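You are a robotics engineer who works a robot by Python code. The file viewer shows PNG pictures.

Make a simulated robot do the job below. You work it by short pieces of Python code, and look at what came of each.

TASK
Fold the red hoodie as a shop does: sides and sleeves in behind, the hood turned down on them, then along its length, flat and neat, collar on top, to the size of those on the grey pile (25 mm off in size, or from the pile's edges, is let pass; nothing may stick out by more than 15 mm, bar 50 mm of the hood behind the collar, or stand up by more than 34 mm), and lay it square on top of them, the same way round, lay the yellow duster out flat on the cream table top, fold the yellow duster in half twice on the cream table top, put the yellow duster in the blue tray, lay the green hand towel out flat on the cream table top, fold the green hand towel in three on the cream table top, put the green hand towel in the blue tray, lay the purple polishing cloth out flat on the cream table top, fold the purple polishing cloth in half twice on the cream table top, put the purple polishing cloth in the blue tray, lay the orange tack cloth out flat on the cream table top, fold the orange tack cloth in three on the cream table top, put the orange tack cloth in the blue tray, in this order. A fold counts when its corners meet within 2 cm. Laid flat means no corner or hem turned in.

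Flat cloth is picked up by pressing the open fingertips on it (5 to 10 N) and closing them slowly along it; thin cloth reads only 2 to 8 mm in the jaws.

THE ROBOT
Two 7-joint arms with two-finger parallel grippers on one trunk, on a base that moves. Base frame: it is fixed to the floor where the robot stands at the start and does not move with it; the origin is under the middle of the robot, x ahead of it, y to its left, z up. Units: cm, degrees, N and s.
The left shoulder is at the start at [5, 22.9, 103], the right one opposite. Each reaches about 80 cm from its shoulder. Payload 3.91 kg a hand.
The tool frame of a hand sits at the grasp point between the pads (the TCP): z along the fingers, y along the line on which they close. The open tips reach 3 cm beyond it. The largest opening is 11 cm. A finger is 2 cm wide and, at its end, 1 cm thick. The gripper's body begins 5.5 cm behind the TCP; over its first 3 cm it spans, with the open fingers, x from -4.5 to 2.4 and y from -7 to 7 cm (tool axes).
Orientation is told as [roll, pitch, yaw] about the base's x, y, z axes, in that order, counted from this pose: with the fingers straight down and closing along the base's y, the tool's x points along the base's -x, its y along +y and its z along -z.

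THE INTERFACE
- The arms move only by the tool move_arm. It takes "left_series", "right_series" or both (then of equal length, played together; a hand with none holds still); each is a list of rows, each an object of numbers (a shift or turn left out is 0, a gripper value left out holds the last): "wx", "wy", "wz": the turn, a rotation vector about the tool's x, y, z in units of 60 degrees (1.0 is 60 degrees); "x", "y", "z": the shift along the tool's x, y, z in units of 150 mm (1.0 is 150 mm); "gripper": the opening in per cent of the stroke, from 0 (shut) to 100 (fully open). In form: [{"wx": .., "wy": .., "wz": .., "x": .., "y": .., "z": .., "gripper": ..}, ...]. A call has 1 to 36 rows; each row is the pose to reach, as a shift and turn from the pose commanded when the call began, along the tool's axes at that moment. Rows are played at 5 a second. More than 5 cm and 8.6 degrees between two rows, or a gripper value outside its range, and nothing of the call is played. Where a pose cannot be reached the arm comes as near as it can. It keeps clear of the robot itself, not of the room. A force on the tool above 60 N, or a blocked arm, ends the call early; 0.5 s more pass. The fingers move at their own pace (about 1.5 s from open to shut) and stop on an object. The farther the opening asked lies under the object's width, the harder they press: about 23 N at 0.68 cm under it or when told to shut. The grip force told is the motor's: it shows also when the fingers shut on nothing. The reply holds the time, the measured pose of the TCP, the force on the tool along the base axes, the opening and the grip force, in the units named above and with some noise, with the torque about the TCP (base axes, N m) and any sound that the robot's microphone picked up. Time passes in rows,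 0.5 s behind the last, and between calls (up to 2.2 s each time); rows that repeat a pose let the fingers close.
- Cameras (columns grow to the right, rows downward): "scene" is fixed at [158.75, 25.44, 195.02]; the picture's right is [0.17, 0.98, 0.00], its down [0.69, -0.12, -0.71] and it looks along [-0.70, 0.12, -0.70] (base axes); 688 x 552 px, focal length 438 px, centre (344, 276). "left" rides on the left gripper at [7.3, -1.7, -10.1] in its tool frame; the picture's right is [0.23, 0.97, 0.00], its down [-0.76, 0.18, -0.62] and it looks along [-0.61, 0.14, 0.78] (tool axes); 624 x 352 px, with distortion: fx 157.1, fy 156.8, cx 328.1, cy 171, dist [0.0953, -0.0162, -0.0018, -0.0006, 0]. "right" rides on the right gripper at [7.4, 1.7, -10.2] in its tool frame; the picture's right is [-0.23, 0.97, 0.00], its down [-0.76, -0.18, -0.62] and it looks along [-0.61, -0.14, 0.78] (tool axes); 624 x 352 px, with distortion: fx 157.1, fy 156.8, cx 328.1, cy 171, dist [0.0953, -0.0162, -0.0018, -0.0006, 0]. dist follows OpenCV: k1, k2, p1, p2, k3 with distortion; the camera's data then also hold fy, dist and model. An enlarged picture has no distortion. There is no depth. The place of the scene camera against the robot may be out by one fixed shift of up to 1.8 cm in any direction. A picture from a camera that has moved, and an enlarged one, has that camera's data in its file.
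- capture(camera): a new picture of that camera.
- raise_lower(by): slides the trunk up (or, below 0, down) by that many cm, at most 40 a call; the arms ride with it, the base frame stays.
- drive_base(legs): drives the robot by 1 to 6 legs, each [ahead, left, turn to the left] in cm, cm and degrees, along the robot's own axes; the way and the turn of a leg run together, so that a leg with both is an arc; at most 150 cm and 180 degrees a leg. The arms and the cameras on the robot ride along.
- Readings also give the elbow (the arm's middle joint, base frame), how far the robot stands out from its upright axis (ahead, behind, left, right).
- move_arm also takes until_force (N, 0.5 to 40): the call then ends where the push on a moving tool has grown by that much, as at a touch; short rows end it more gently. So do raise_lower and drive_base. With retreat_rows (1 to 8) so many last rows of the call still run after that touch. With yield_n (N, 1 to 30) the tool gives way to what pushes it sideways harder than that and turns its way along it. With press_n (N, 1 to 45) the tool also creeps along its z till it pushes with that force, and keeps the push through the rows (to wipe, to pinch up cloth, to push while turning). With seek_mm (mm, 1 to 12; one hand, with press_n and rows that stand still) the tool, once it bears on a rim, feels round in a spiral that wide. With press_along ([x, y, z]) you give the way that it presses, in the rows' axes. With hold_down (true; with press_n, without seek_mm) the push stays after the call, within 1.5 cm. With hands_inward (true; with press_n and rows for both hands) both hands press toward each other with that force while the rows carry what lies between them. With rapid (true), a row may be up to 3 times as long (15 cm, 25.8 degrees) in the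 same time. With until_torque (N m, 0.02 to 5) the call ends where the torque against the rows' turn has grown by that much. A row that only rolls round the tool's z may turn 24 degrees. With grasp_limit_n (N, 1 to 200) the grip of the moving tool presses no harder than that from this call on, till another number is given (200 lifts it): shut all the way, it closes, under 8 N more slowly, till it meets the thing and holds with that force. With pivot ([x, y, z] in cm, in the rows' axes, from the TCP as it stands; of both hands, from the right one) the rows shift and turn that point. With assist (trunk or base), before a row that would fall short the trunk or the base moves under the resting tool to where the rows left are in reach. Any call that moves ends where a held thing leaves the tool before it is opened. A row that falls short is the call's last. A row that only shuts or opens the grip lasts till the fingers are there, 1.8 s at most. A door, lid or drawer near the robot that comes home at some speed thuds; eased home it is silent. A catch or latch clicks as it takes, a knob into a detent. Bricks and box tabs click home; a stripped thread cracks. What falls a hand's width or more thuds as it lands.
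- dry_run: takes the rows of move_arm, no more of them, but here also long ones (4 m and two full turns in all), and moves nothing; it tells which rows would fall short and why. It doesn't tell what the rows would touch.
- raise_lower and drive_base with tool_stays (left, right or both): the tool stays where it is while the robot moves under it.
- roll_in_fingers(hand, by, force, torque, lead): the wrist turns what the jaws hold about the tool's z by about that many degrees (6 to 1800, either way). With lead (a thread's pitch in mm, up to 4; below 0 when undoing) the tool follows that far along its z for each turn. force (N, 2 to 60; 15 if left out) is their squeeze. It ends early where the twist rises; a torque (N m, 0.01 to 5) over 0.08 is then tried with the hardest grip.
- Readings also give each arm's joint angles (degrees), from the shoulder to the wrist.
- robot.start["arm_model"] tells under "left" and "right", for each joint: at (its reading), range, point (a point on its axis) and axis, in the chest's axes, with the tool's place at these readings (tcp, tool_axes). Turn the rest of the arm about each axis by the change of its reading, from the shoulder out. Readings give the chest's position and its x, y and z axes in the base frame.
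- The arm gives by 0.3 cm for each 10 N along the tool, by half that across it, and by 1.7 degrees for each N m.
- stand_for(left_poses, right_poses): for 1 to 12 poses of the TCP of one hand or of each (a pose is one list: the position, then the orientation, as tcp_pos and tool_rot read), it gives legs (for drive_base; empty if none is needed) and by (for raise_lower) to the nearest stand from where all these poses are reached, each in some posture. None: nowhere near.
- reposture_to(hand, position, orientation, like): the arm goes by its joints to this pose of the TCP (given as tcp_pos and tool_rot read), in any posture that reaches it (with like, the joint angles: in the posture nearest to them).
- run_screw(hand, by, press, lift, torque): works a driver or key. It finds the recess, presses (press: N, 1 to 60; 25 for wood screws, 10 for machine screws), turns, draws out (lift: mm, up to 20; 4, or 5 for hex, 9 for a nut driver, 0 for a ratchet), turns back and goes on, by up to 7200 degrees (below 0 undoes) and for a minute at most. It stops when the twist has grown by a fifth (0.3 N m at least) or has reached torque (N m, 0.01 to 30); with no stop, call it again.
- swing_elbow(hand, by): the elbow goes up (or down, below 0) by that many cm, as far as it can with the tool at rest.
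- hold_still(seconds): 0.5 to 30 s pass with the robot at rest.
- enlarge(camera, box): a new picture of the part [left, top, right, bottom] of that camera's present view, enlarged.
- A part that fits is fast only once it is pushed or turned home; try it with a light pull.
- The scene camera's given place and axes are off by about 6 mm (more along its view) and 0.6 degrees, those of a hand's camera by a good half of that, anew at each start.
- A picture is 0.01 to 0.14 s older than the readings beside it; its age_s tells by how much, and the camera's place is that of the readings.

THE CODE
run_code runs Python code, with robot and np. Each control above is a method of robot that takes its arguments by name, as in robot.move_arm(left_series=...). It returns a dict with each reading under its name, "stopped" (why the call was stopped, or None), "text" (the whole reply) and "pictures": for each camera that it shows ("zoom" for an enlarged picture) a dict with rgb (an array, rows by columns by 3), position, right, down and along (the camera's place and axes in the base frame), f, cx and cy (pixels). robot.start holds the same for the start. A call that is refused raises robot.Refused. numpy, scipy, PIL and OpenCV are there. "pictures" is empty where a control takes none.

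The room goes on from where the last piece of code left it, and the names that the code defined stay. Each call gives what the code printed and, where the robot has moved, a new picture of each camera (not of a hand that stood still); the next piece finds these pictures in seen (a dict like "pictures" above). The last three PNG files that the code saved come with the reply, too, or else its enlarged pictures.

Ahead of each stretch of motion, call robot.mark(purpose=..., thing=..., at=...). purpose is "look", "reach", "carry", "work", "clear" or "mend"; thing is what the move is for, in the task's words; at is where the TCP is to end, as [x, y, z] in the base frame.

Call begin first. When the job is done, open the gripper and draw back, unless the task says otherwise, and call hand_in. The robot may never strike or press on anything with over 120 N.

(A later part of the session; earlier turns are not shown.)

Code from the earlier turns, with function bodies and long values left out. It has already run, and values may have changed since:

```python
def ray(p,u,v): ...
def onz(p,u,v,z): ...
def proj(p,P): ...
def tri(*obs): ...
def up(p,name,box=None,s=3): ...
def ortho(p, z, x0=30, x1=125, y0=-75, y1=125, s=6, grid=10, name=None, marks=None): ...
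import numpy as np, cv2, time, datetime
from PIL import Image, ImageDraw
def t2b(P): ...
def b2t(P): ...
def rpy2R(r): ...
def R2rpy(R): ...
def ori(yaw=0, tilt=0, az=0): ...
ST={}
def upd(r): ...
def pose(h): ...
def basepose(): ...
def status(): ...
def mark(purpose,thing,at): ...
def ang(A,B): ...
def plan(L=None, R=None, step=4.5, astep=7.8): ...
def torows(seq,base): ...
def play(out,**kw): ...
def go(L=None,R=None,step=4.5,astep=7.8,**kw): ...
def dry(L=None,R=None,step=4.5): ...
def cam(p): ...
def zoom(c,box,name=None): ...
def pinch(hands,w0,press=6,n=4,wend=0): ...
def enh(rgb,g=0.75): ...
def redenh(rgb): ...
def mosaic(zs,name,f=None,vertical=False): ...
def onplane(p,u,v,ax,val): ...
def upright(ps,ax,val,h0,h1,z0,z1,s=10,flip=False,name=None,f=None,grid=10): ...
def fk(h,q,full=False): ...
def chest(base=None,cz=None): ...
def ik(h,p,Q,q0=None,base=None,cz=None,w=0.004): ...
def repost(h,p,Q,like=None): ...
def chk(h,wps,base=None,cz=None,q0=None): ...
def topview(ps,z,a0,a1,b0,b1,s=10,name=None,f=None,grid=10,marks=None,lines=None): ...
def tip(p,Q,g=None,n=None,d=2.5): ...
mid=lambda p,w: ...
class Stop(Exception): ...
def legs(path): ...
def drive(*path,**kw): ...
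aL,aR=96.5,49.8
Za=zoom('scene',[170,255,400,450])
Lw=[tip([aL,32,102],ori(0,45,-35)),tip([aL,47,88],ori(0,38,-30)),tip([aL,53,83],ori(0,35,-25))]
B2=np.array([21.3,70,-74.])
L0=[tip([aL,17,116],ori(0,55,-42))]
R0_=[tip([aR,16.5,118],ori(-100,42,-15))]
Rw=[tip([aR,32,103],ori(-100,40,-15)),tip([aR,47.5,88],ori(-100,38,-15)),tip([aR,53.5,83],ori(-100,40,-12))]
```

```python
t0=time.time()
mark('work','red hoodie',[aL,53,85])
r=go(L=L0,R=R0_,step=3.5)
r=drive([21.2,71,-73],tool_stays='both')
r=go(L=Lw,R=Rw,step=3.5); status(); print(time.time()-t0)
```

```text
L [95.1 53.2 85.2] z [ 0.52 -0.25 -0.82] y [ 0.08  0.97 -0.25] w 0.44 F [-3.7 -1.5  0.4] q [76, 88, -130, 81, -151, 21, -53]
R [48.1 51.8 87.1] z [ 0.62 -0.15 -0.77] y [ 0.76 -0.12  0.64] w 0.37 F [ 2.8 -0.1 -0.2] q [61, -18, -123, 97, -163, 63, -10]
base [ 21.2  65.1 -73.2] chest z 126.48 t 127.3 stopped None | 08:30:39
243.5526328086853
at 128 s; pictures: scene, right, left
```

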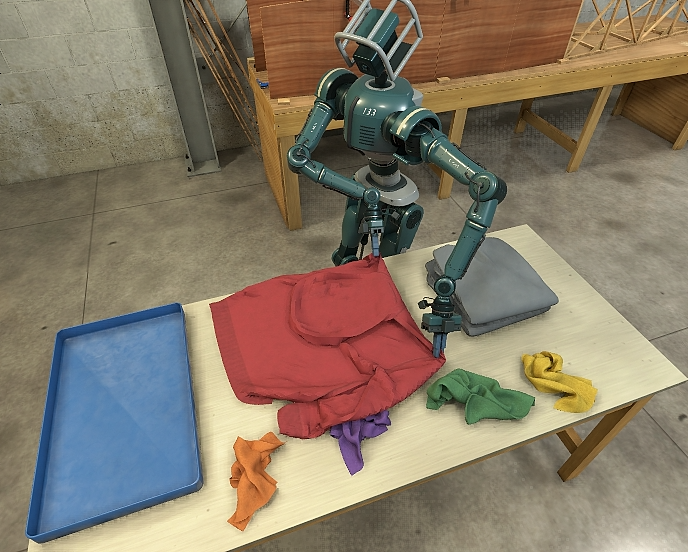

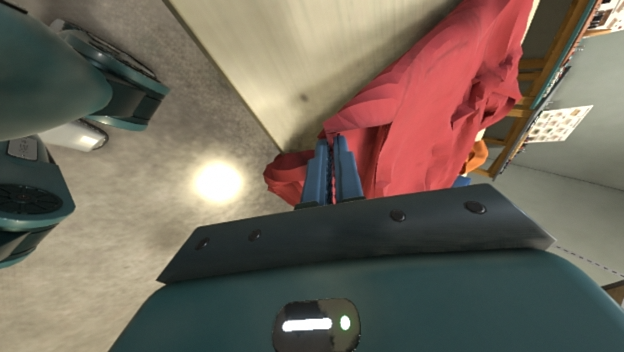

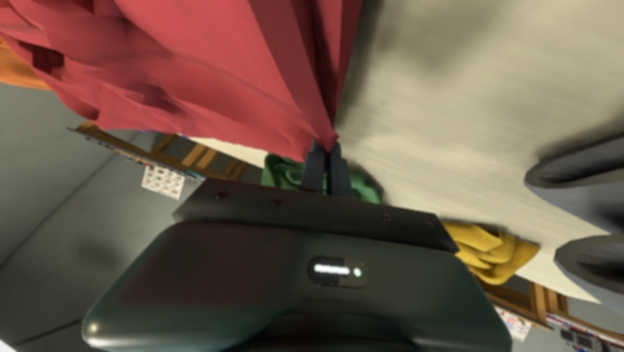

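```python
def hview(name='a.png',z=81.5,a0=38,a1=112,b0=-22,b1=70,s=12,marks=None,lines=None,g=.8):
    global ZA
    ZA=[zoom('scene',bx) for bx in([185,235,465,460],[195,255,345,375],[205,345,355,465],[315,240,465,360],[320,330,470,450])]
    return topview(ZA,z,a0,a1,b0,b1,s=s,name=name,f=lambda x:enh(x,g),marks=marks,lines=lines)
hview(); status()
```

```text
L [95.1 53.2 85.2] z [ 0.52 -0.25 -0.82] y [ 0.08  0.97 -0.25] w 0.44 F [-3.7 -1.5  0.4] q [76, 88, -130, 81, -151, 21, -53]
R [48.1 51.8 87.1] z [ 0.62 -0.15 -0.77] y [ 0.76 -0.12  0.64] w 0.37 F [ 2.8 -0.1 -0.2] q [61, -18, -123, 97, -163, 63, -10]
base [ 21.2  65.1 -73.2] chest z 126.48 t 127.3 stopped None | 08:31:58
at 132 s; pictures: a.png
```

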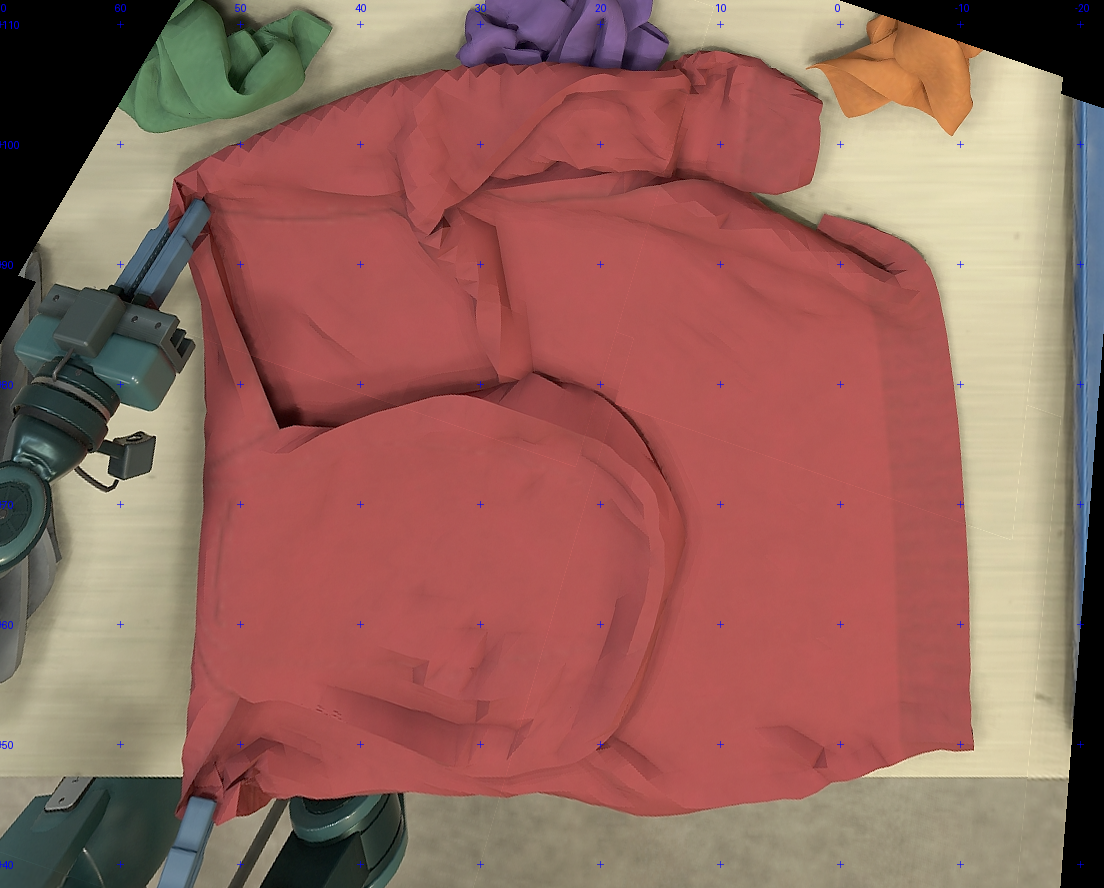

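```python
Za=zoom('scene',[280,255,420,360]);Image.fromarray(enh(Za['rgb'],.8)).save('a.png')
Zb=zoom('left',[200,0,420,150]);Zc=zoom('right',[320,0,560,190]);mosaic([Zb,Zc],'b.png',lambda x:enh(x,.8),True)
```

```text
at 134 s; pictures: a.png, b.png
```

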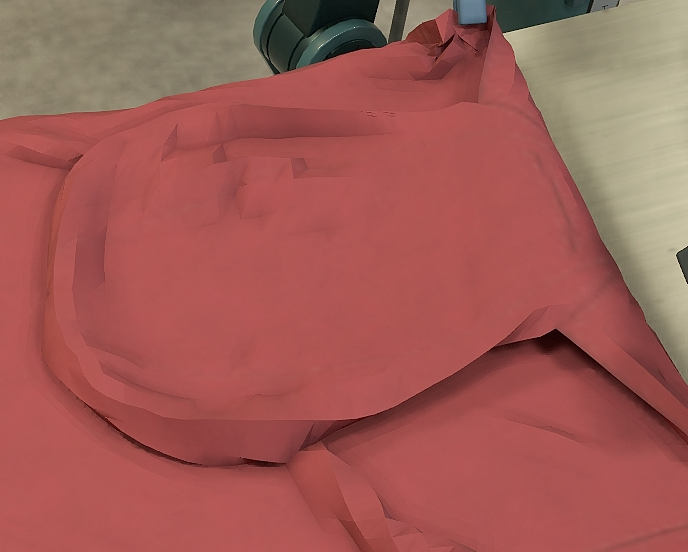

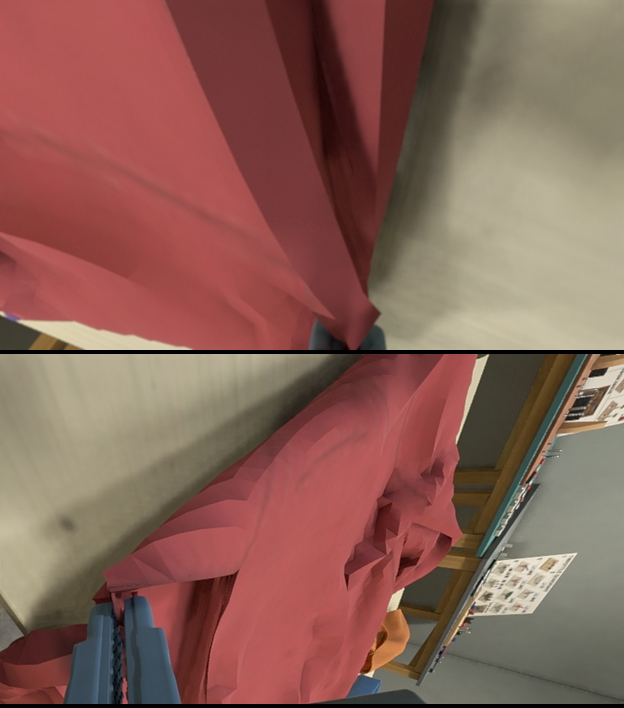

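```python
t0=time.time()
pl,Ql=pose('left');pr,Qr=pose('right')
Qr2=ori(-100,42,-10)
Lw=[(pl+[-2,0,0],None,None,3),(None,None,5,3),(pl+[-6,-2,9],None,5),([82,40,102],ori(0,30,-60),5)]
Rw=[tip([56,47,84.5],Qr2,None,3),(None,None,5,3),tip([52,46,94],Qr2,5),tip([48,42,102],Qr2,5)]
chk('right',[w for w in Rw if w[0] is not None]);chk('left',[Lw[-1]])
mark('mend','red hoodie',[82,40,102])
r=go(L=Lw,R=Rw); status(); print(time.time()-t0)
```

```text
r [54. 47. 86.] [  63  -19 -120   82 -159   47  -15] err 0.0 elbow [ 20.  33. 112.]
r [50. 46. 96.] [  75  -12 -112  104 -151   58  -15] err 0.0 elbow [ 17.  28. 118.]
r [ 46.  42. 104.] [  86   -1 -104  117 -140   60  -19] err 0.0 elbow [ 12.  25. 124.]
l [ 82  40 102] [  93   96 -108  110 -113   50  -84] err 0.0 elbow [ 74.  77. 126.]
L [ 82.1  40.4 101.7] z [ 0.25 -0.43 -0.87] y [ 0.05  0.9  -0.43] w 5.0 F [ 0.7  0.9 -0.4] q [83, 97, -100, 110, -112, 49, -84]
R [ 46.6  42.5 103.6] z [ 0.65 -0.11 -0.75] y [ 0.74 -0.13  0.66] w 5.0 F [-0.  -0.2  0.3] q [81, -1, -102, 116, -141, 62, -23]
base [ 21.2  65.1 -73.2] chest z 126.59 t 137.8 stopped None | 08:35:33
59.67455315589905
at 138 s; pictures: scene, right, left
```

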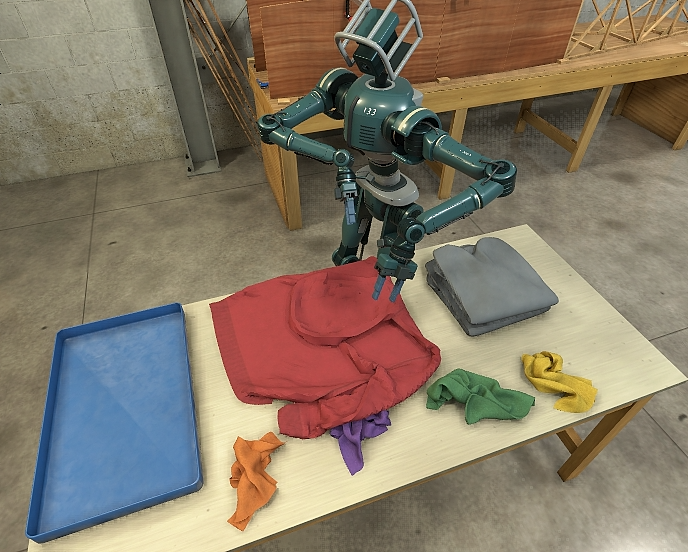

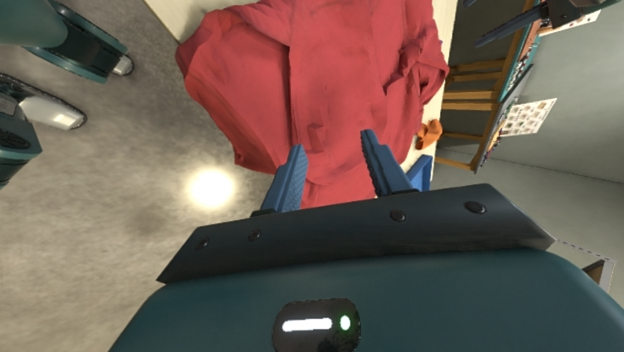

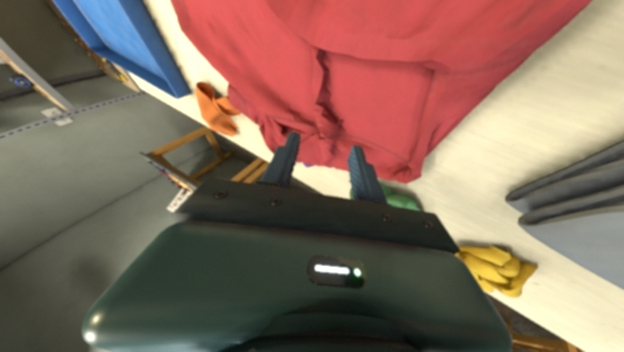

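```python
R5=cam(seen['right']);L5=cam(seen['left'])
Za=zoom('right',[160,0,400,200]);Zb=zoom('right',[280,0,480,200])
mosaic([Za,Zb],'b.png',lambda x:enh(x,.8),True)
Zs=zoom('scene',[280,245,420,357]);Image.fromarray(enh(Zs['rgb'],.8)).save('a.png')
```

```text
at 139 s; pictures: b.png, a.png
```

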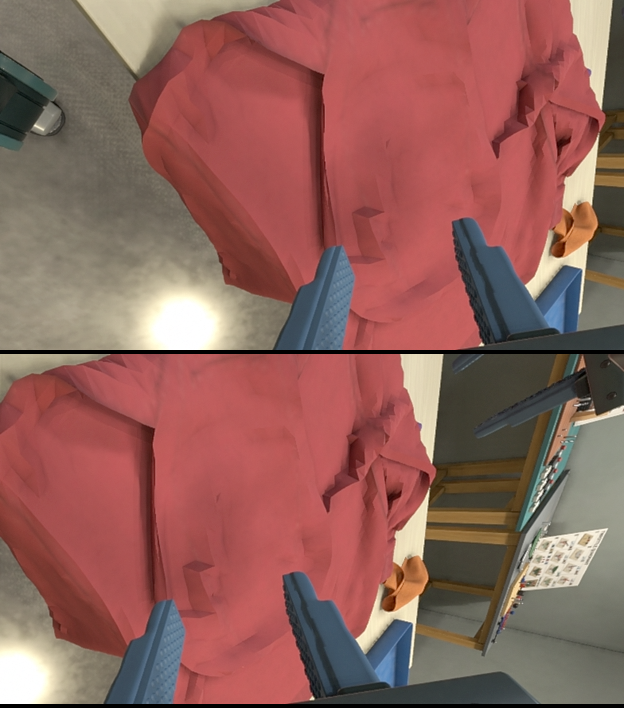

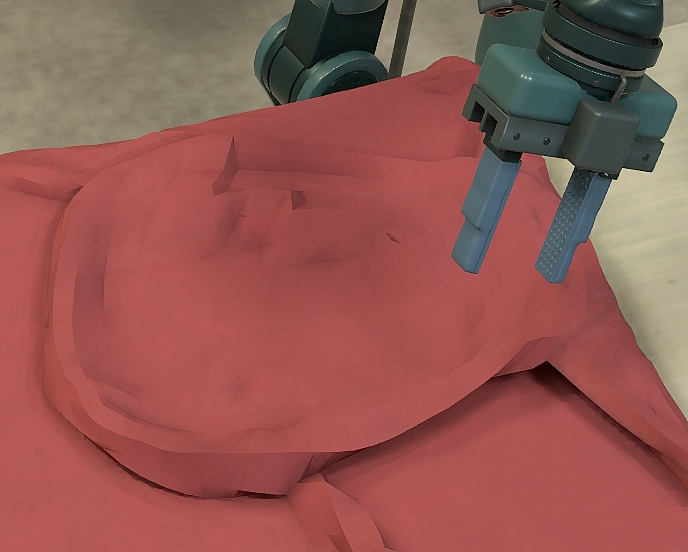

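```python
t0=time.time()
Lw=[([68,20,94],ori(0,20,-80),4.5)]
chk('left',Lw+[([68,17,86],ori(0,20,-80)),([68,50,116],ori(0,10,0)),([68,84,98],ori(0,25,50))])
mark('reach','red hoodie hood',[68,17,86])
r=go(L=Lw); status(); print(time.time()-t0)
L6=cam(seen['left']) if False else cam(r['pictures']['left'])
Za=zoom('left',[200,0,460,190],'a.png')
```

```text
l [68 20 94] [  77   52  -98   83 -106   53  -69] err 0.0 elbow [ 73.  54. 122.]
l [68 17 86] [  69   40  -98   64 -105   45  -75] err 0.0 elbow [ 69.  50. 117.]
l [ 68  50 116] [ 90  97 -71 134 -86 107 -70] err 0.0 elbow [ 74.  78. 127.]
l [68 84 98] [  47  144 -122  141 -146   46  -81] err 0.1 elbow [ 58.  90. 142.]
L [67.9 19.8 94.3] z [ 0.06 -0.33 -0.94] y [ 0.    0.94 -0.33] w 4.52 F [-0.   0.5  0.4] q [79, 52, -100, 83, -105, 54, -69]
R [ 46.6  42.5 103.5] z [ 0.65 -0.11 -0.75] y [ 0.74 -0.13  0.66] w 5.0 F [0.  0.2 0. ] q [81, -1, -102, 116, -140, 62, -23]
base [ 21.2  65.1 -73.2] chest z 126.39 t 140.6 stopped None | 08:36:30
11.66298222541809
Traceback (most recent call last):
  File "code54", line 7, in <module>
    L6=cam(seen['left']) if False else cam(r['pictures']['left'])
                                           ~~~~~~~~~~~~~^^^^^^^^
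KeyError: 'left'
at 141 s; pictures: scene, left
```

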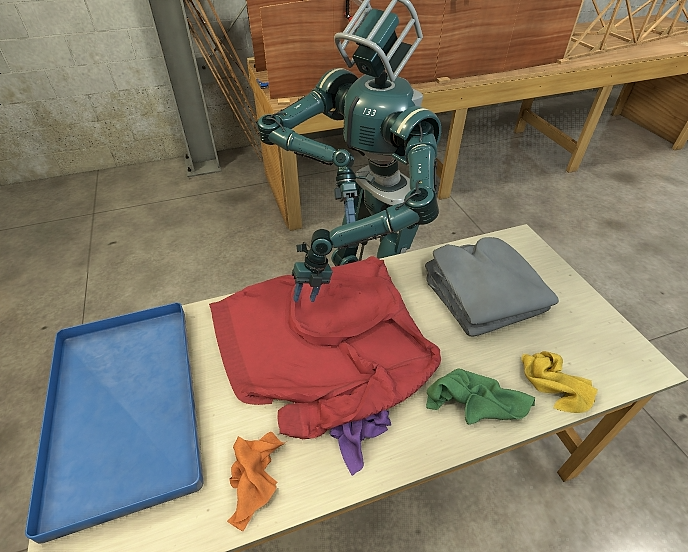

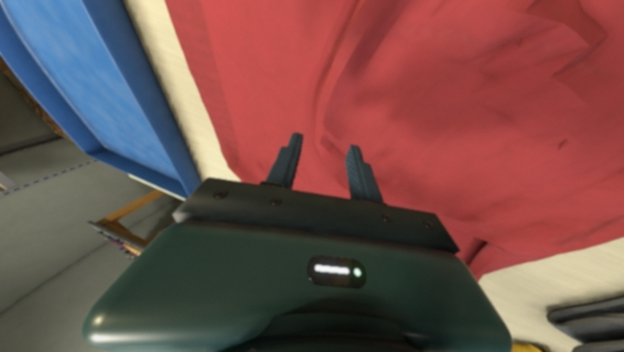

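```python
L6=cam(seen['left']); print(tri((Zs,392,237),(L6,563,144)))
Za=zoom('left',[220,0,460,190]);Image.fromarray(redenh(Za['rgb'])).save('a.png')
for z in(82,83,84,85): print(z,onz(Zs,58,290,z).round(1),onz(L6,322,100,z).round(1),onz(Zs,44,320,z).round(1),onz(L6,316,120,z).round(1))
```

```text
(array([63.80364952, 38.89437894, 83.15557006]), [0.69, 0.69])
82 [59.4 16.  82. ] [67.5 14.2 82. ] [61.8 14.4 82. ] [70.5 13.8 82. ]
83 [60.3 15.8 83. ] [67.2 14.5 83. ] [62.7 14.3 83. ] [70.  14.2 83. ]
84 [61.2 15.7 84. ] [66.8 14.8 84. ] [63.5 14.1 84. ] [69.6 14.5 84. ]
85 [62.1 15.6 85. ] [66.5 15.2 85. ] [64.4 14.  85. ] [69.1 14.9 85. ]
at 141 s; pictures: a.png
```

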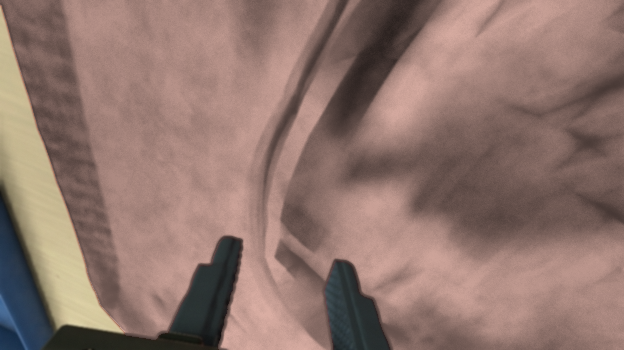

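```python
t0=time.time()
Q=ori(0,6,-80)
Lw=[tip([68.5,15.8,86],Q,5.5,d=3),tip([68.5,15.8,82.0],Q,5.5,2,d=3),(None,None,0,1),tip([68.5,24,96],ori(0,10,-80),None,5,d=3)]
chk('left',[Lw[1],Lw[3],tip([68,50,110],ori(0,15,-90)),tip([68,72,105],ori(0,25,-100)),tip([68,85,94],ori(0,35,-100))])
r=go(L=Lw); status(); print(time.time()-t0)
```

```text
l [68. 16. 85.] [ 69  28 -94  41 -92  60 -93] err 0.0 elbow [ 65.  45. 116.]
l [68. 25. 99.] [  80   57  -92   89 -100   71  -73] err 0.0 elbow [ 74.  57. 123.]
l [ 68.  51. 112.] [ 91 113 -80 137 -84  83 -83] err 0.0 elbow [ 70.  85. 127.]
l [ 68.  73. 107.] [  41  144 -100  127  -34   34 -169] err 6.7 elbow [ 59.  88. 144.]
l [68. 86. 96.] [  68  144 -126  110  -53   41 -169] err 11.6 elbow [ 57.  94. 134.]
L [68.7 24.7 98.9] z [ 0.03 -0.17 -0.98] y [ 0.01  0.99 -0.17] w 0.39 F [-0.1 -0.1 -0.3] q [84, 58, -98, 90, -98, 68, -74]
R [ 46.5  42.4 103.5] z [ 0.66 -0.11 -0.75] y [ 0.73 -0.13  0.67] w 5.0 F [-0.3  0.1 -0.2] q [81, -1, -102, 116, -140, 62, -24]
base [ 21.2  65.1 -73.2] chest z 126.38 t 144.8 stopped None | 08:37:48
42.08799958229065
at 145 s; pictures: scene, left
```

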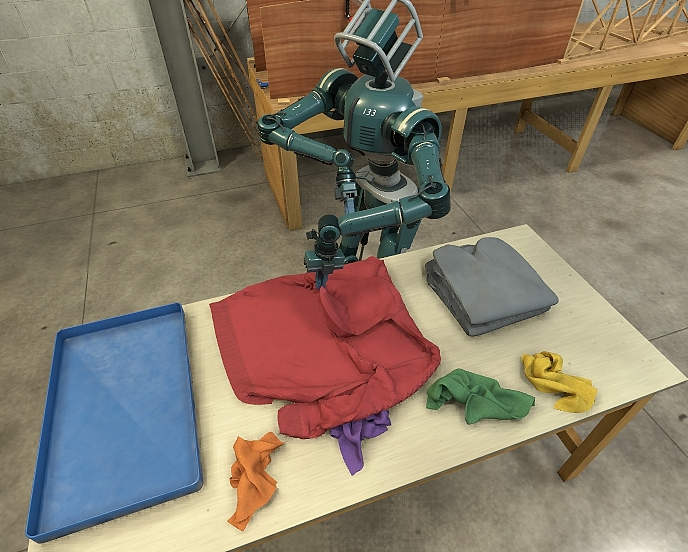

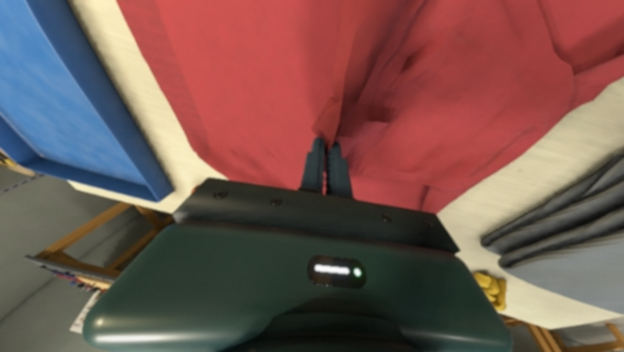

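```python
B=np.array([21.2,78,-73.])
q=chk('left',[tip([68,50,110],ori(15,12,-60))])
chk('left',[tip([68,63,110],ori(15,12,-60)),tip([69,75,103],ori(25,10,0)),tip([69,85,93],ori(30,10,30))],B,q0=q)
chk('left',[tip([96,53,81],ori(0,15,-30))],B);chk('right',[tip([48,52,81],ori(-170,20,-20)),],B);chk('right',[tip([48,52,81],ori(0,20,-20)),],B)
```

```text
l [ 68.  50. 112.] [ 93 108 -81 139 -90  90 -61] err 0.0 elbow [ 71.  83. 126.]
l [ 68.  63. 112.] [ 93 108 -81 139 -90  90 -61] err 0.0 elbow [ 71.  96. 126.]
l [ 69.  75. 105.] [  85  127  -93  141 -101   84  -67] err 2.5 elbow [ 64. 104. 128.]
l [69. 85. 95.] [  82  142 -121  140 -126   66  -70] err 0.0 elbow [ 57. 108. 129.]
l [95. 53. 83.] [  59   63  -95   45  -84   43 -122] err 0.0 elbow [ 74.  75. 118.]
r [47. 52. 83.] [  52   -6 -100   81 -142   66   15] err 0.0 elbow [ 13.  45. 107.]
r [47. 52. 83.] [  80  -20 -132   81 -120   42 -129] err 0.0 elbow [ 21.  43. 120.]
at 145 s; pictures: none, as the robot has not moved
```

```python
t0=time.time()
W1=[tip([71,38,106],ori(10,10,-90)),tip([73,52,109],ori(15,8,-100))]
W2=[tip([74,76,102],ori(25,5,180)),tip([73,85,94],ori(30,8,150))]
q=chk('left',W1);chk('left',W2,B,q0=q)
mark('work','red hoodie hood',[73,85,96])
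r=go(L=W1); r=drive([21.2,78,-73]); r=go(L=W2); status(); print(time.time()-t0)
```

```text
l [ 71.  38. 108.] [ 92  85 -91 115 -91  81 -67] err 0.0 elbow [ 76.  71. 127.]
l [ 73.  52. 111.] [ 95 111 -85 126 -84  91 -77] err 0.0 elbow [ 70.  84. 126.]
l [ 74.  76. 104.] [ 90 127 -96 125 -89  87 -84] err 0.0 elbow [ 65. 104. 126.]
l [73. 85. 96.] [  88  136 -112  122  -98   76  -91] err 0.0 elbow [ 60. 107. 126.]
L [73.3 84.6 96.3] z [-0.12  0.06 -0.99] y [-0.49  0.86  0.11] w 0.39 F [-0.8 -0.3 -0.2] q [90, 138, -114, 122, -99, 76, -92]
R [ 46.6  55.2 103.4] z [ 0.66 -0.11 -0.75] y [ 0.74 -0.13  0.67] w 5.0 F [0.4 0.5 0.3] q [81, -1, -102, 116, -141, 62, -23]
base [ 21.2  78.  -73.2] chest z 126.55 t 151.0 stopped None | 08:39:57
100.14808320999146
at 151 s; pictures: scene, right, left
```

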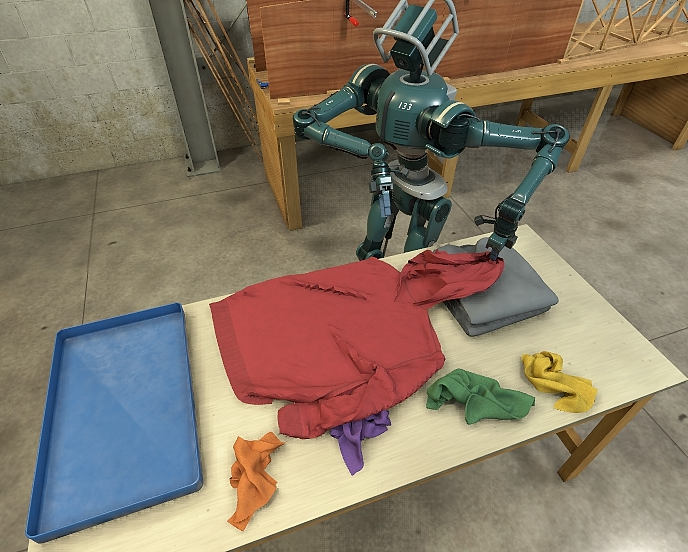

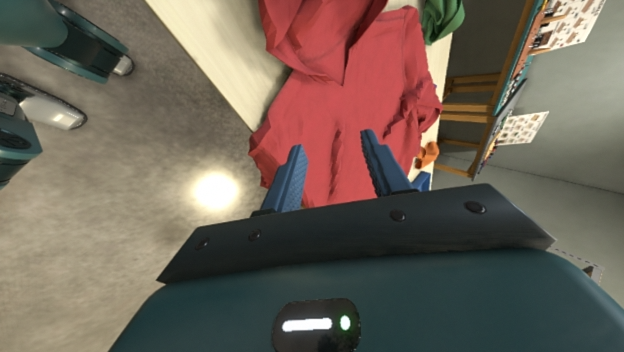

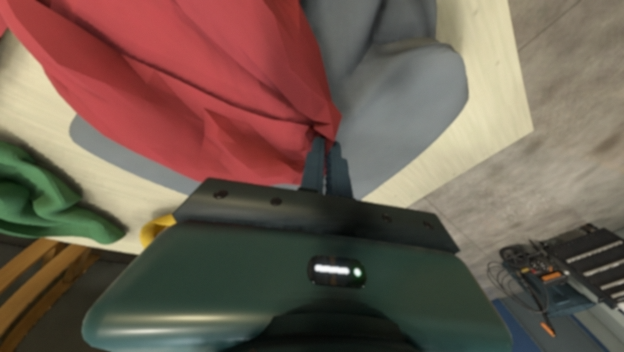

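```python
hview(z=81.5,b1=75,s=12)
Za=zoom('right',[220,30,400,200]);Image.fromarray(enh(Za['rgb'],.8)).save('b.png')
```

```text
at 151 s; pictures: a.png, b.png
```

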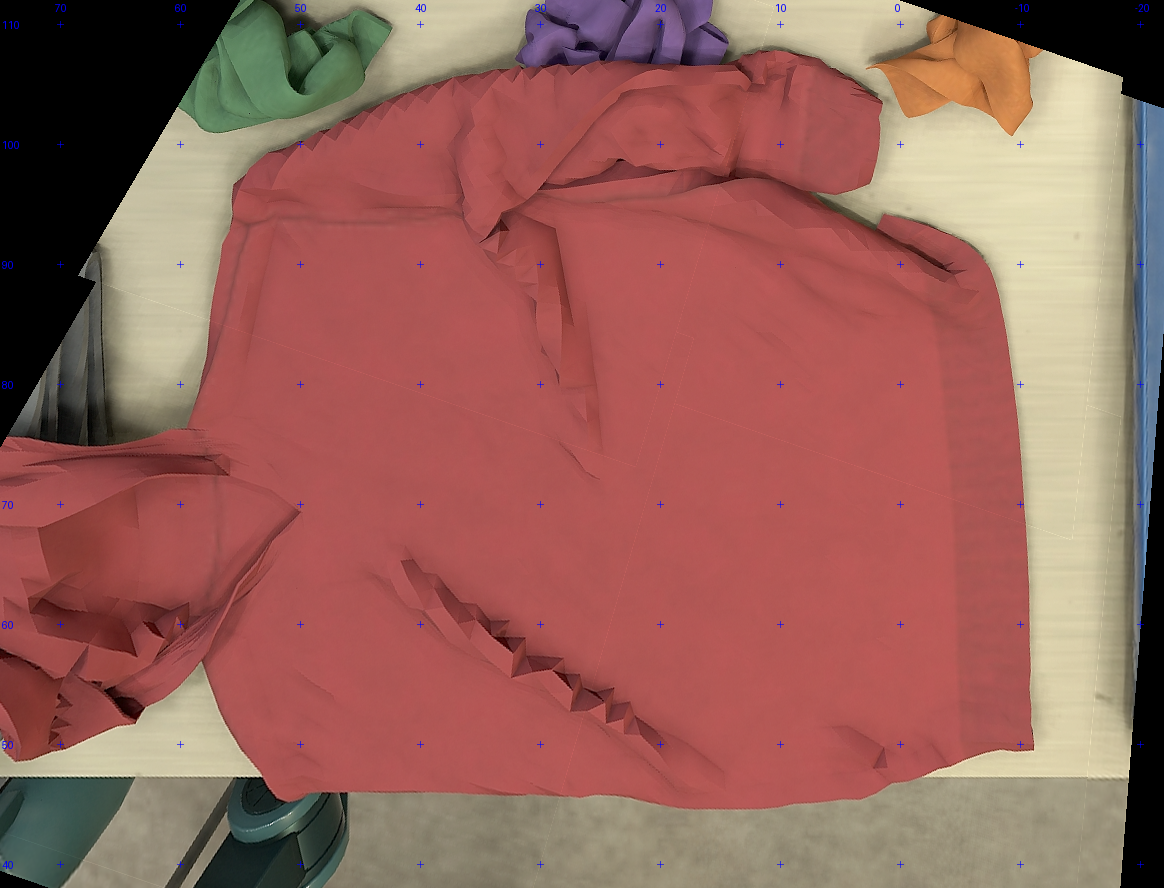

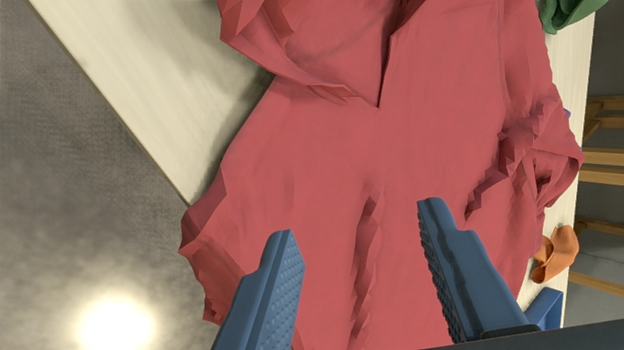

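```python
t0=time.time()
def pinch(hands,w0,press=6,pre=3,n=3,wend=0,**kw):
    if not isinstance(w0,dict): w0={h:w0 for h in hands}
    a={}
    for h in hands:
        ws=[w0[h]]*pre+list(np.linspace(w0[h],wend,n+1)[1:])
        a[h+'_series']=[dict(gripper=float(w/11*100)) for w in ws]
    if press: a['press_n']=press
    return upd(robot.move_arm(**a,**kw))
Q=ori(0,20,0)
Lw=[(None,None,6,3),([82,74,101],ori(15,12,0),6),tip([93.5,56,88],Q,6,d=3),tip([93.5,54.3,81.4],Q,6,3,d=3)]
chk('left',Lw[1:])
mark('reach','red hoodie shoulder',[92.5,54.3,84])
r=go(L=Lw); status()
r=pinch(['left'],6); status(); print(time.time()-t0)
```

```text
l [ 82  74 101] [  94  121 -106  119 -110   76  -91] err 0.0 elbow [ 67. 101. 125.]
l [92. 56. 91.] [  78   76 -110   75 -108   55  -96] err 0.0 elbow [ 76.  80. 124.]
l [92. 54. 84.] [  69   66 -111   62 -104   46  -96] err 0.0 elbow [ 75.  75. 121.]
L [92.4 54.6 84.2] z [ 0.34  0.01 -0.94] y [-0.    1.    0.01] w 5.96 F [-0.1  0.3  0.1] q [73, 66, -119, 63, -101, 43, -95]
R [ 46.6  55.2 103.3] z [ 0.66 -0.11 -0.75] y [ 0.74 -0.13  0.67] w 5.0 F [ 1.  -0.5  0. ] q [81, -1, -102, 116, -141, 62, -23]
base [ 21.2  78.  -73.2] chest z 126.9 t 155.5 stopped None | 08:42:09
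L [92.8 54.4 83.5] z [ 0.34 -0.   -0.94] y [-0.  1. -0.] w 0.7 F [-1.9 -4.4  4.7] q [72, 64, -118, 60, -99, 42, -96]
R [ 46.6  55.3 103.4] z [ 0.66 -0.11 -0.75] y [ 0.74 -0.13  0.67] w 5.0 F [-0.3 -0.1 -0.5] q [81, -1, -102, 116, -141, 62, -23]
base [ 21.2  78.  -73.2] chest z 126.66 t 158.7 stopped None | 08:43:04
82.34359622001648
at 159 s; pictures: scene, left
```

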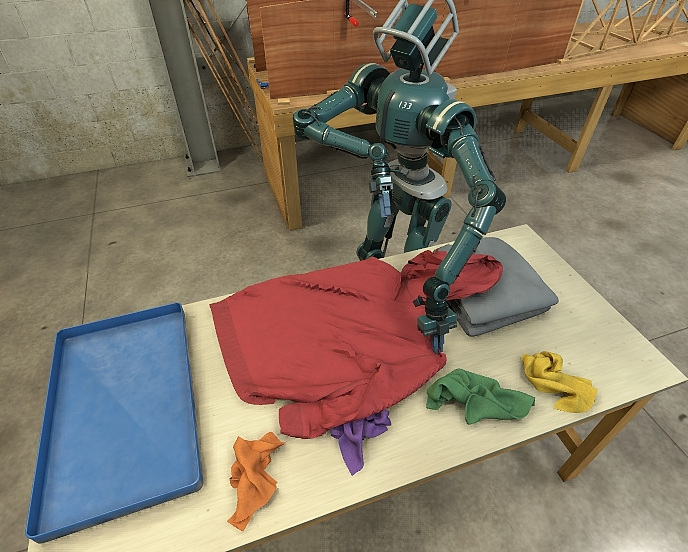

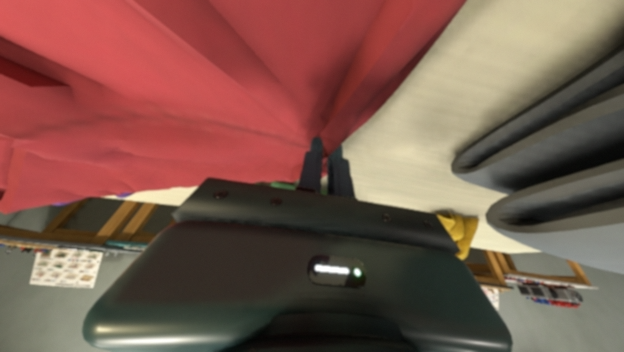

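```python
t0=time.time()
Lw=[tip([96,54,86],ori(0,25,0),0,3),tip([104,53,89],ori(0,35,0),0)]
Rw=[([47,54,101],ori(-135,28,-10),6),tip([50,51,91],ori(-180,12,-10),6)]
chk('left',Lw);chk('right',Rw+[tip([51,50,81],ori(-180,8,0))])
mark('work','red hoodie',[103,53,91])
r=go(L=Lw,R=Rw); status(); print(time.time()-t0)
```

```text
l [95. 54. 88.] [  79   68 -118   64 -107   47  -93] err 0.0 elbow [ 75.  75. 123.]
l [103.  53.  91.] [  77   62 -118   47 -107   43  -99] err 0.0 elbow [ 75.  72. 122.]
r [ 47  54 101] [  74   -3  -95  106 -127   71   -5] err 0.0 elbow [ 13.  39. 118.]
r [49. 51. 93.] [  64  -12  -92   80 -122   79   20] err 0.0 elbow [ 17.  43. 113.]
r [51. 50. 83.] [  55  -19  -97   57 -122   69    8] err 0.0 elbow [ 19.  48. 110.]
L [102.4  53.2  90.8] z [ 0.57  0.   -0.82] y [0. 1. 0.] w 0.68 F [-2.3 -0.9 -0.2] q [76, 62, -117, 47, -108, 43, -100]
R [49.4 51.  93.4] z [ 0.2  -0.03 -0.98] y [-0.   -1.    0.03] w 6.04 F [-0.1 -0.4 -0.1] q [62, -12, -91, 80, -123, 80, 20]
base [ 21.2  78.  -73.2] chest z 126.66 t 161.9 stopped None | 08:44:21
59.37946820259094
at 162 s; pictures: scene, right, left
```

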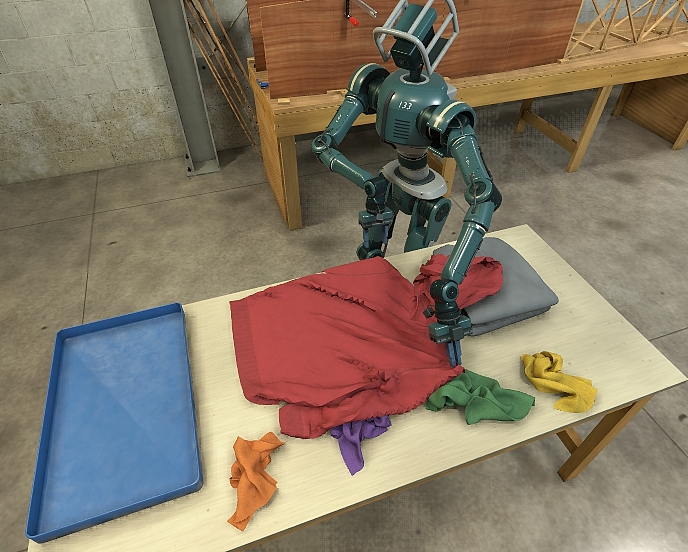

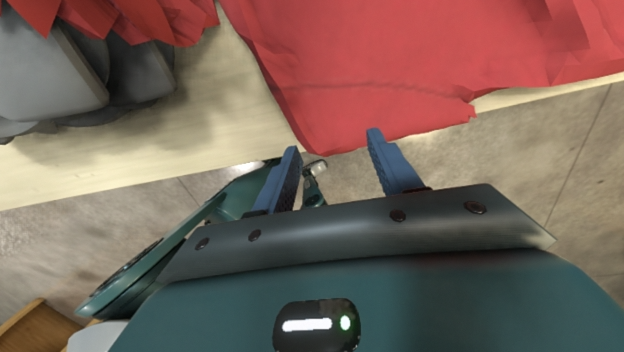

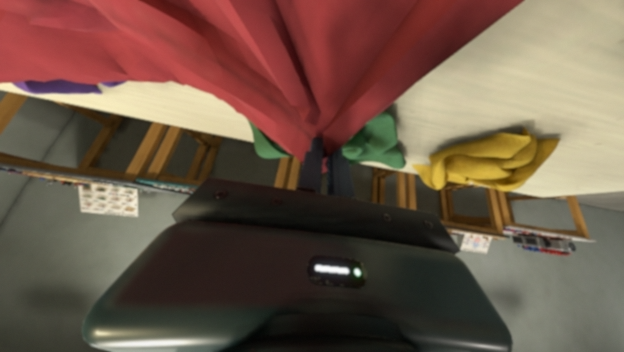

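```python
t0=time.time()
R7=cam(seen['right']); P=onz(R7,277,88,81.6); print(P, onz(R7,300,140,81.6),onz(R7,450,100,81.3),onz(R7,215,0,81.6))
Q=ori(-180,12,0); g=np.array([P[0]+0.5,P[1]-1.0,81.2])
Rw=[tip(g+[0,0,4],Q,6,d=3),tip(g,Q,6,2,d=3)]
q=chk('right',Rw)
if abs(P[0]-54)<5 and abs(P[1]-54)<5:
    mark('reach','red hoodie shoulder',g+[0,0,3])
    r=go(R=Rw); r=pinch(['right'],6); status(); print(time.time()-t0)
```

```text
[56.03125947 56.41428406 81.6       ] [48.99927756 55.64612958 81.6       ] [49.42468667 35.00700437 81.3       ] [64.34578315 59.51680791 81.6       ]
r [56. 55. 88.] [  52  -20  -90   67 -132   74   15] err 2.8 elbow [ 19.  49. 109.]
r [56. 55. 84.] [  46  -20  -90   62 -136   70   12] err 3.2 elbow [ 19.  51. 107.]
L [102.3  53.2  90.8] z [ 0.57  0.   -0.82] y [0. 1. 0.] w 0.68 F [-2.7 -1.9 -1.4] q [76, 63, -117, 48, -108, 43, -99]
R [53.7 53.9 89.1] z [ 0.21 -0.02 -0.98] y [-0.   -1.    0.02] w 0.0 F [ 0.6 -0.4 -0.3] q [60, -22, -97, 64, -121, 71, 18]
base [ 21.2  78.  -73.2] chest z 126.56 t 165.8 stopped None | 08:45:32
53.75205421447754
at 166 s; pictures: scene, right
```

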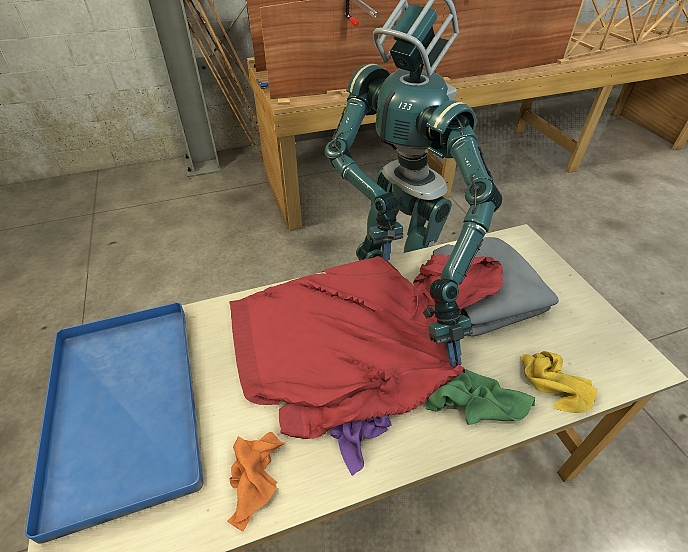

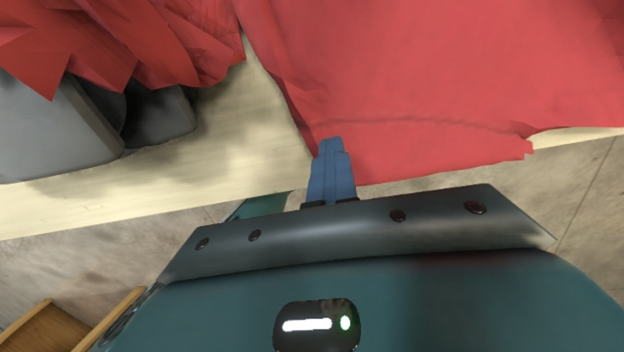

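```python
t0=time.time()
def go(L=None,R=None,step=4.5,astep=7.8,tol=1.2,check=True,**kw):
    out=plan(L,R,step,astep)
    if check:
        for h,seq in out.items():
            q=ST[h+'_joint angles'];last=None
            for i,(p,Q,g) in enumerate(seq):
                if i%2 and i!=len(seq)-1: continue
                q,e,_=ik(h,p,Q,q)
                if e>0.8: raise Stop(f'{h} row {i} {p.round(1)} err {e:.1f} q {q.round()} (nothing moved)')
    r=play(out,**kw)
    if r['stopped'] and 'until_force' not in kw: status(); raise Stop(r['stopped'])
    if not r['stopped'] and 'press_n' not in kw:
        for h,seq in out.items():
            e=np.linalg.norm(pose(h)[0]-seq[-1][0])
            if e>tol: status(); raise Stop(f'{h} fell short by {e:.1f}')
    return r
g=np.array([56.3,55.4,81.3])
for tl in(30,36,42):
    Q=ori(-180,tl,0);chk('right',[tip(g,Q,d=3)])
Q=ori(-180,38,0)
mark('mend','red hoodie shoulder',g+[-1.8,0,2.4])
r=go(R=[tip(g+[-0.5,0,4],Q,6,d=3),tip(g,Q,6,3,d=3)]); status()
r=pinch(['right'],6,press_along=[float(v) for v in Q.T@[0,0,-1]]); status(); print(time.time()-t0)
```

```text
r [55. 55. 84.] [  51  -15 -101   68 -138   50   23] err 0.0 elbow [ 17.  48. 108.]
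r [55. 55. 84.] [  48  -12 -100   72 -145   45   25] err 0.0 elbow [ 15.  48. 106.]
r [54. 55. 84.] [  44   -8  -97   74 -152   40   26] err 0.0 elbow [ 13.  48. 104.]
L [102.3  53.2  90.8] z [ 0.57  0.   -0.82] y [0. 1. 0.] w 0.68 F [-3.  -1.6 -1.4] q [76, 63, -117, 48, -108, 43, -99]
R [54.6 55.4 83.7] z [ 0.61 -0.   -0.79] y [-0. -1.  0.] w 6.02 F [ 0.3  0.1 -0.5] q [49, -12, -102, 72, -146, 42, 29]
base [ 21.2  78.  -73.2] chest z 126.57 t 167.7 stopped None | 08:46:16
L [102.3  53.2  90.8] z [ 0.57  0.   -0.82] y [0. 1. 0.] w 0.68 F [-1.4 -0.6 -1.9] q [76, 63, -117, 48, -108, 43, -99]
R [54.5 55.3 83.4] z [ 0.62  0.   -0.79] y [ 0. -1. -0.] w 0.72 F [ 0.2 -1.2  6.1] q [48, -12, -102, 72, -146, 42, 29]
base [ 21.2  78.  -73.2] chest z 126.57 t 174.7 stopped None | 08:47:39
107.70356607437134
at 175 s; pictures: scene, right
```

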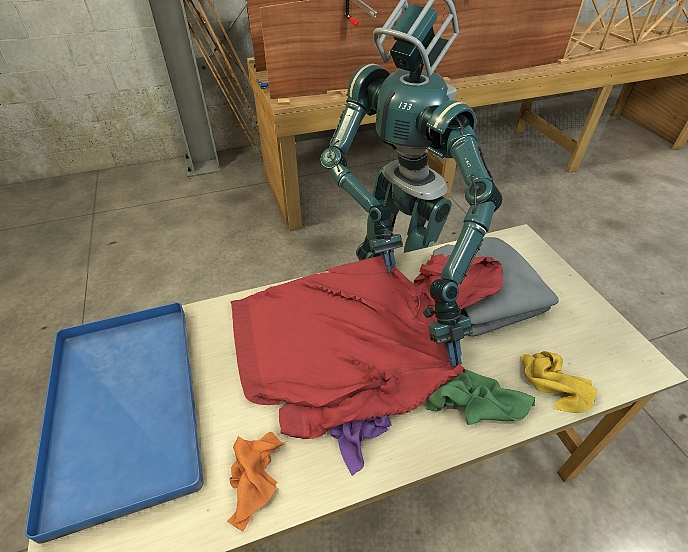

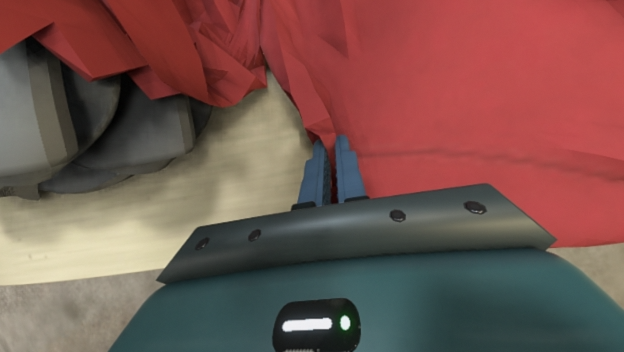

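```python
t0=time.time()
aL,aR=97.5,48.0
Lw=[tip([101,49,104],ori(0,35,-10)),tip([99,42,128],ori(0,45,-20)),tip([aL,44,157],ori(0,62,-25))]
Rw=[tip([53,49,102],ori(-175,38,-10)),tip([50,42,128],ori(-170,45,-20)),tip([aR,44,157],ori(-160,62,-30))]
q1=chk('left',Lw);q2=chk('right',Rw)
Lw2=[tip([aL,59,156],ori(0,60,-15)),tip([aL,57,146],ori(0,55,-15)),tip([aL,33,122],ori(0,52,-35))]
Rw2=[tip([aR,59,156],ori(-160,65,-10)),tip([aR,57,146],ori(-160,60,-10)),tip([aR,33,122],ori(-165,45,-25))]
chk('left',Lw2,q0=q1);chk('right',Rw2,q0=q2)
```

```text
l [100.  49. 106.] [  97   73 -110   68 -116   62 -101] err 0.0 elbow [ 76.  78. 127.]
l [ 97.  43. 130.] [ 119   63 -103   63 -119   79 -109] err 0.0 elbow [ 74.  74. 134.]
l [ 95.  45. 158.] [ 140   36 -101   23 -121   77 -134] err 0.0 elbow [ 66.  68. 146.]
r [ 51.  49. 104.] [  72   -2  -88   99 -132   65   26] err 0.0 elbow [ 12.  39. 117.]
r [ 48.  43. 130.] [  96    3  -65   98 -110   80   11] err 0.0 elbow [ 10.  37. 131.]
r [ 46.  45. 158.] [ 129   -3  -52   69 -104   86  -11] err 0.0 elbow [ 11.  45. 147.]
l [ 95.  60. 157.] [ 156   59 -104   57 -131   96 -136] err 0.0 elbow [ 71.  80. 143.]
l [ 96.  58. 147.] [ 151   70 -106   74 -129   98 -125] err 0.0 elbow [ 74.  82. 137.]
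l [ 96.  34. 124.] [ 110   59 -107   62 -118   57  -95] err 0.0 elbow [ 74.  71. 132.]
r [ 46.  59. 157.] [127  -7 -43  85 -99  83  14] err 0.0 elbow [ 12.  46. 146.]
r [ 46.  57. 147.] [ 116   -3  -50  100 -101   81   20] err 0.0 elbow [ 12.  42. 141.]
r [ 46.  34. 124.] [  92   12  -73   95 -112   70   -3] err 0.0 elbow [  6.  36. 128.]
at 175 s; pictures: none, as the robot has not moved
```

```python
t0=time.time()
mark('work','red hoodie',[aL,45,158])
r=go(L=Lw,R=Rw,step=4); status(); print(time.time()-t0)
```

```text
L [ 95.8  44.2 158.1] z [ 0.8  -0.37 -0.48] y [ 0.2   0.91 -0.36] w 0.64 F [-2.6  0.4 -2.4] q [138, 32, -96, 13, -123, 75, -139]
R [ 46.9  45.4 157.9] z [ 0.76 -0.44 -0.48] y [-0.   -0.74  0.67] w 0.68 F [ 2.  -0.2 -3.4] q [129, -5, -52, 68, -104, 86, -10]
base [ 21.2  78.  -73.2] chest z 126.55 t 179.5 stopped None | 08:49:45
97.33824419975281
at 180 s; pictures: scene, right, left
```

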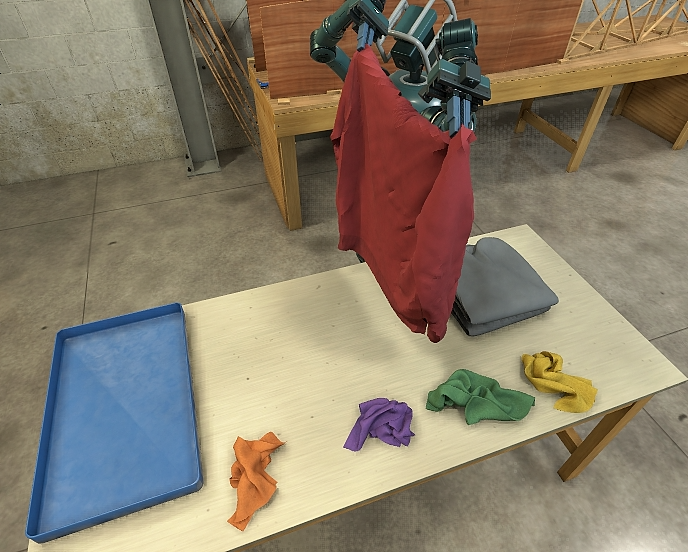

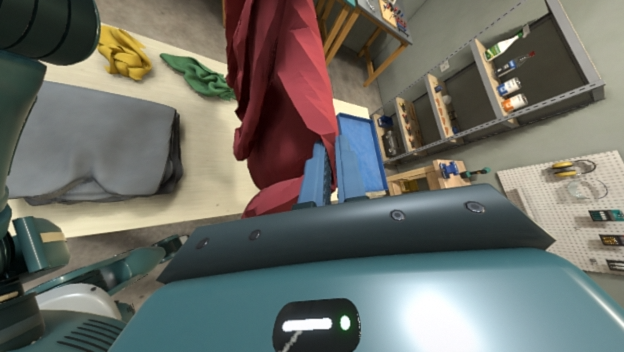

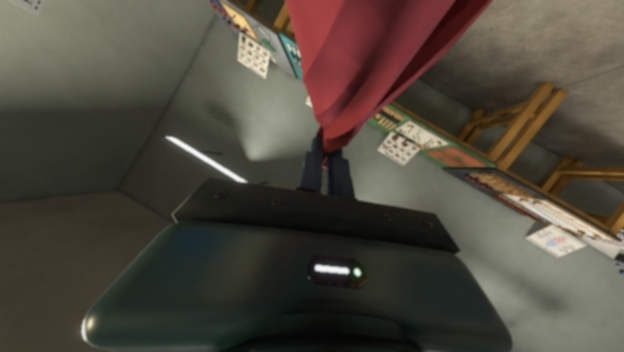

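```python
t0=time.time()
aL,aR=97.3,47.0
mark('work','red hoodie',[aL,33,124])
r=go(L=[tip([aL,57,155],ori(0,60,-15))],R=[tip([aR,57,155],ori(-160,65,-10))],step=1.6)
status()
Za=zoom('scene',[300,20,520,360]);Image.fromarray(enh(Za['rgb'],.7)).save('a.png')
print(time.time()-t0)
```

```text
L [ 95.   57.7 156.2] z [ 0.84 -0.23 -0.5 ] y [ 0.12  0.96 -0.24] w 0.65 F [-2.3 -0.3 -2.8] q [154, 60, -104, 60, -131, 96, -132]
R [ 44.8  57.3 155.8] z [ 0.89 -0.17 -0.42] y [ 0.05 -0.89  0.46] w 0.65 F [ 3.8  0.6 -1.8] q [124, -4, -43, 89, -100, 83, 15]
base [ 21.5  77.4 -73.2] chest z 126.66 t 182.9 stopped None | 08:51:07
50.13595414161682
at 183 s; pictures: scene, right, left, a.png
```

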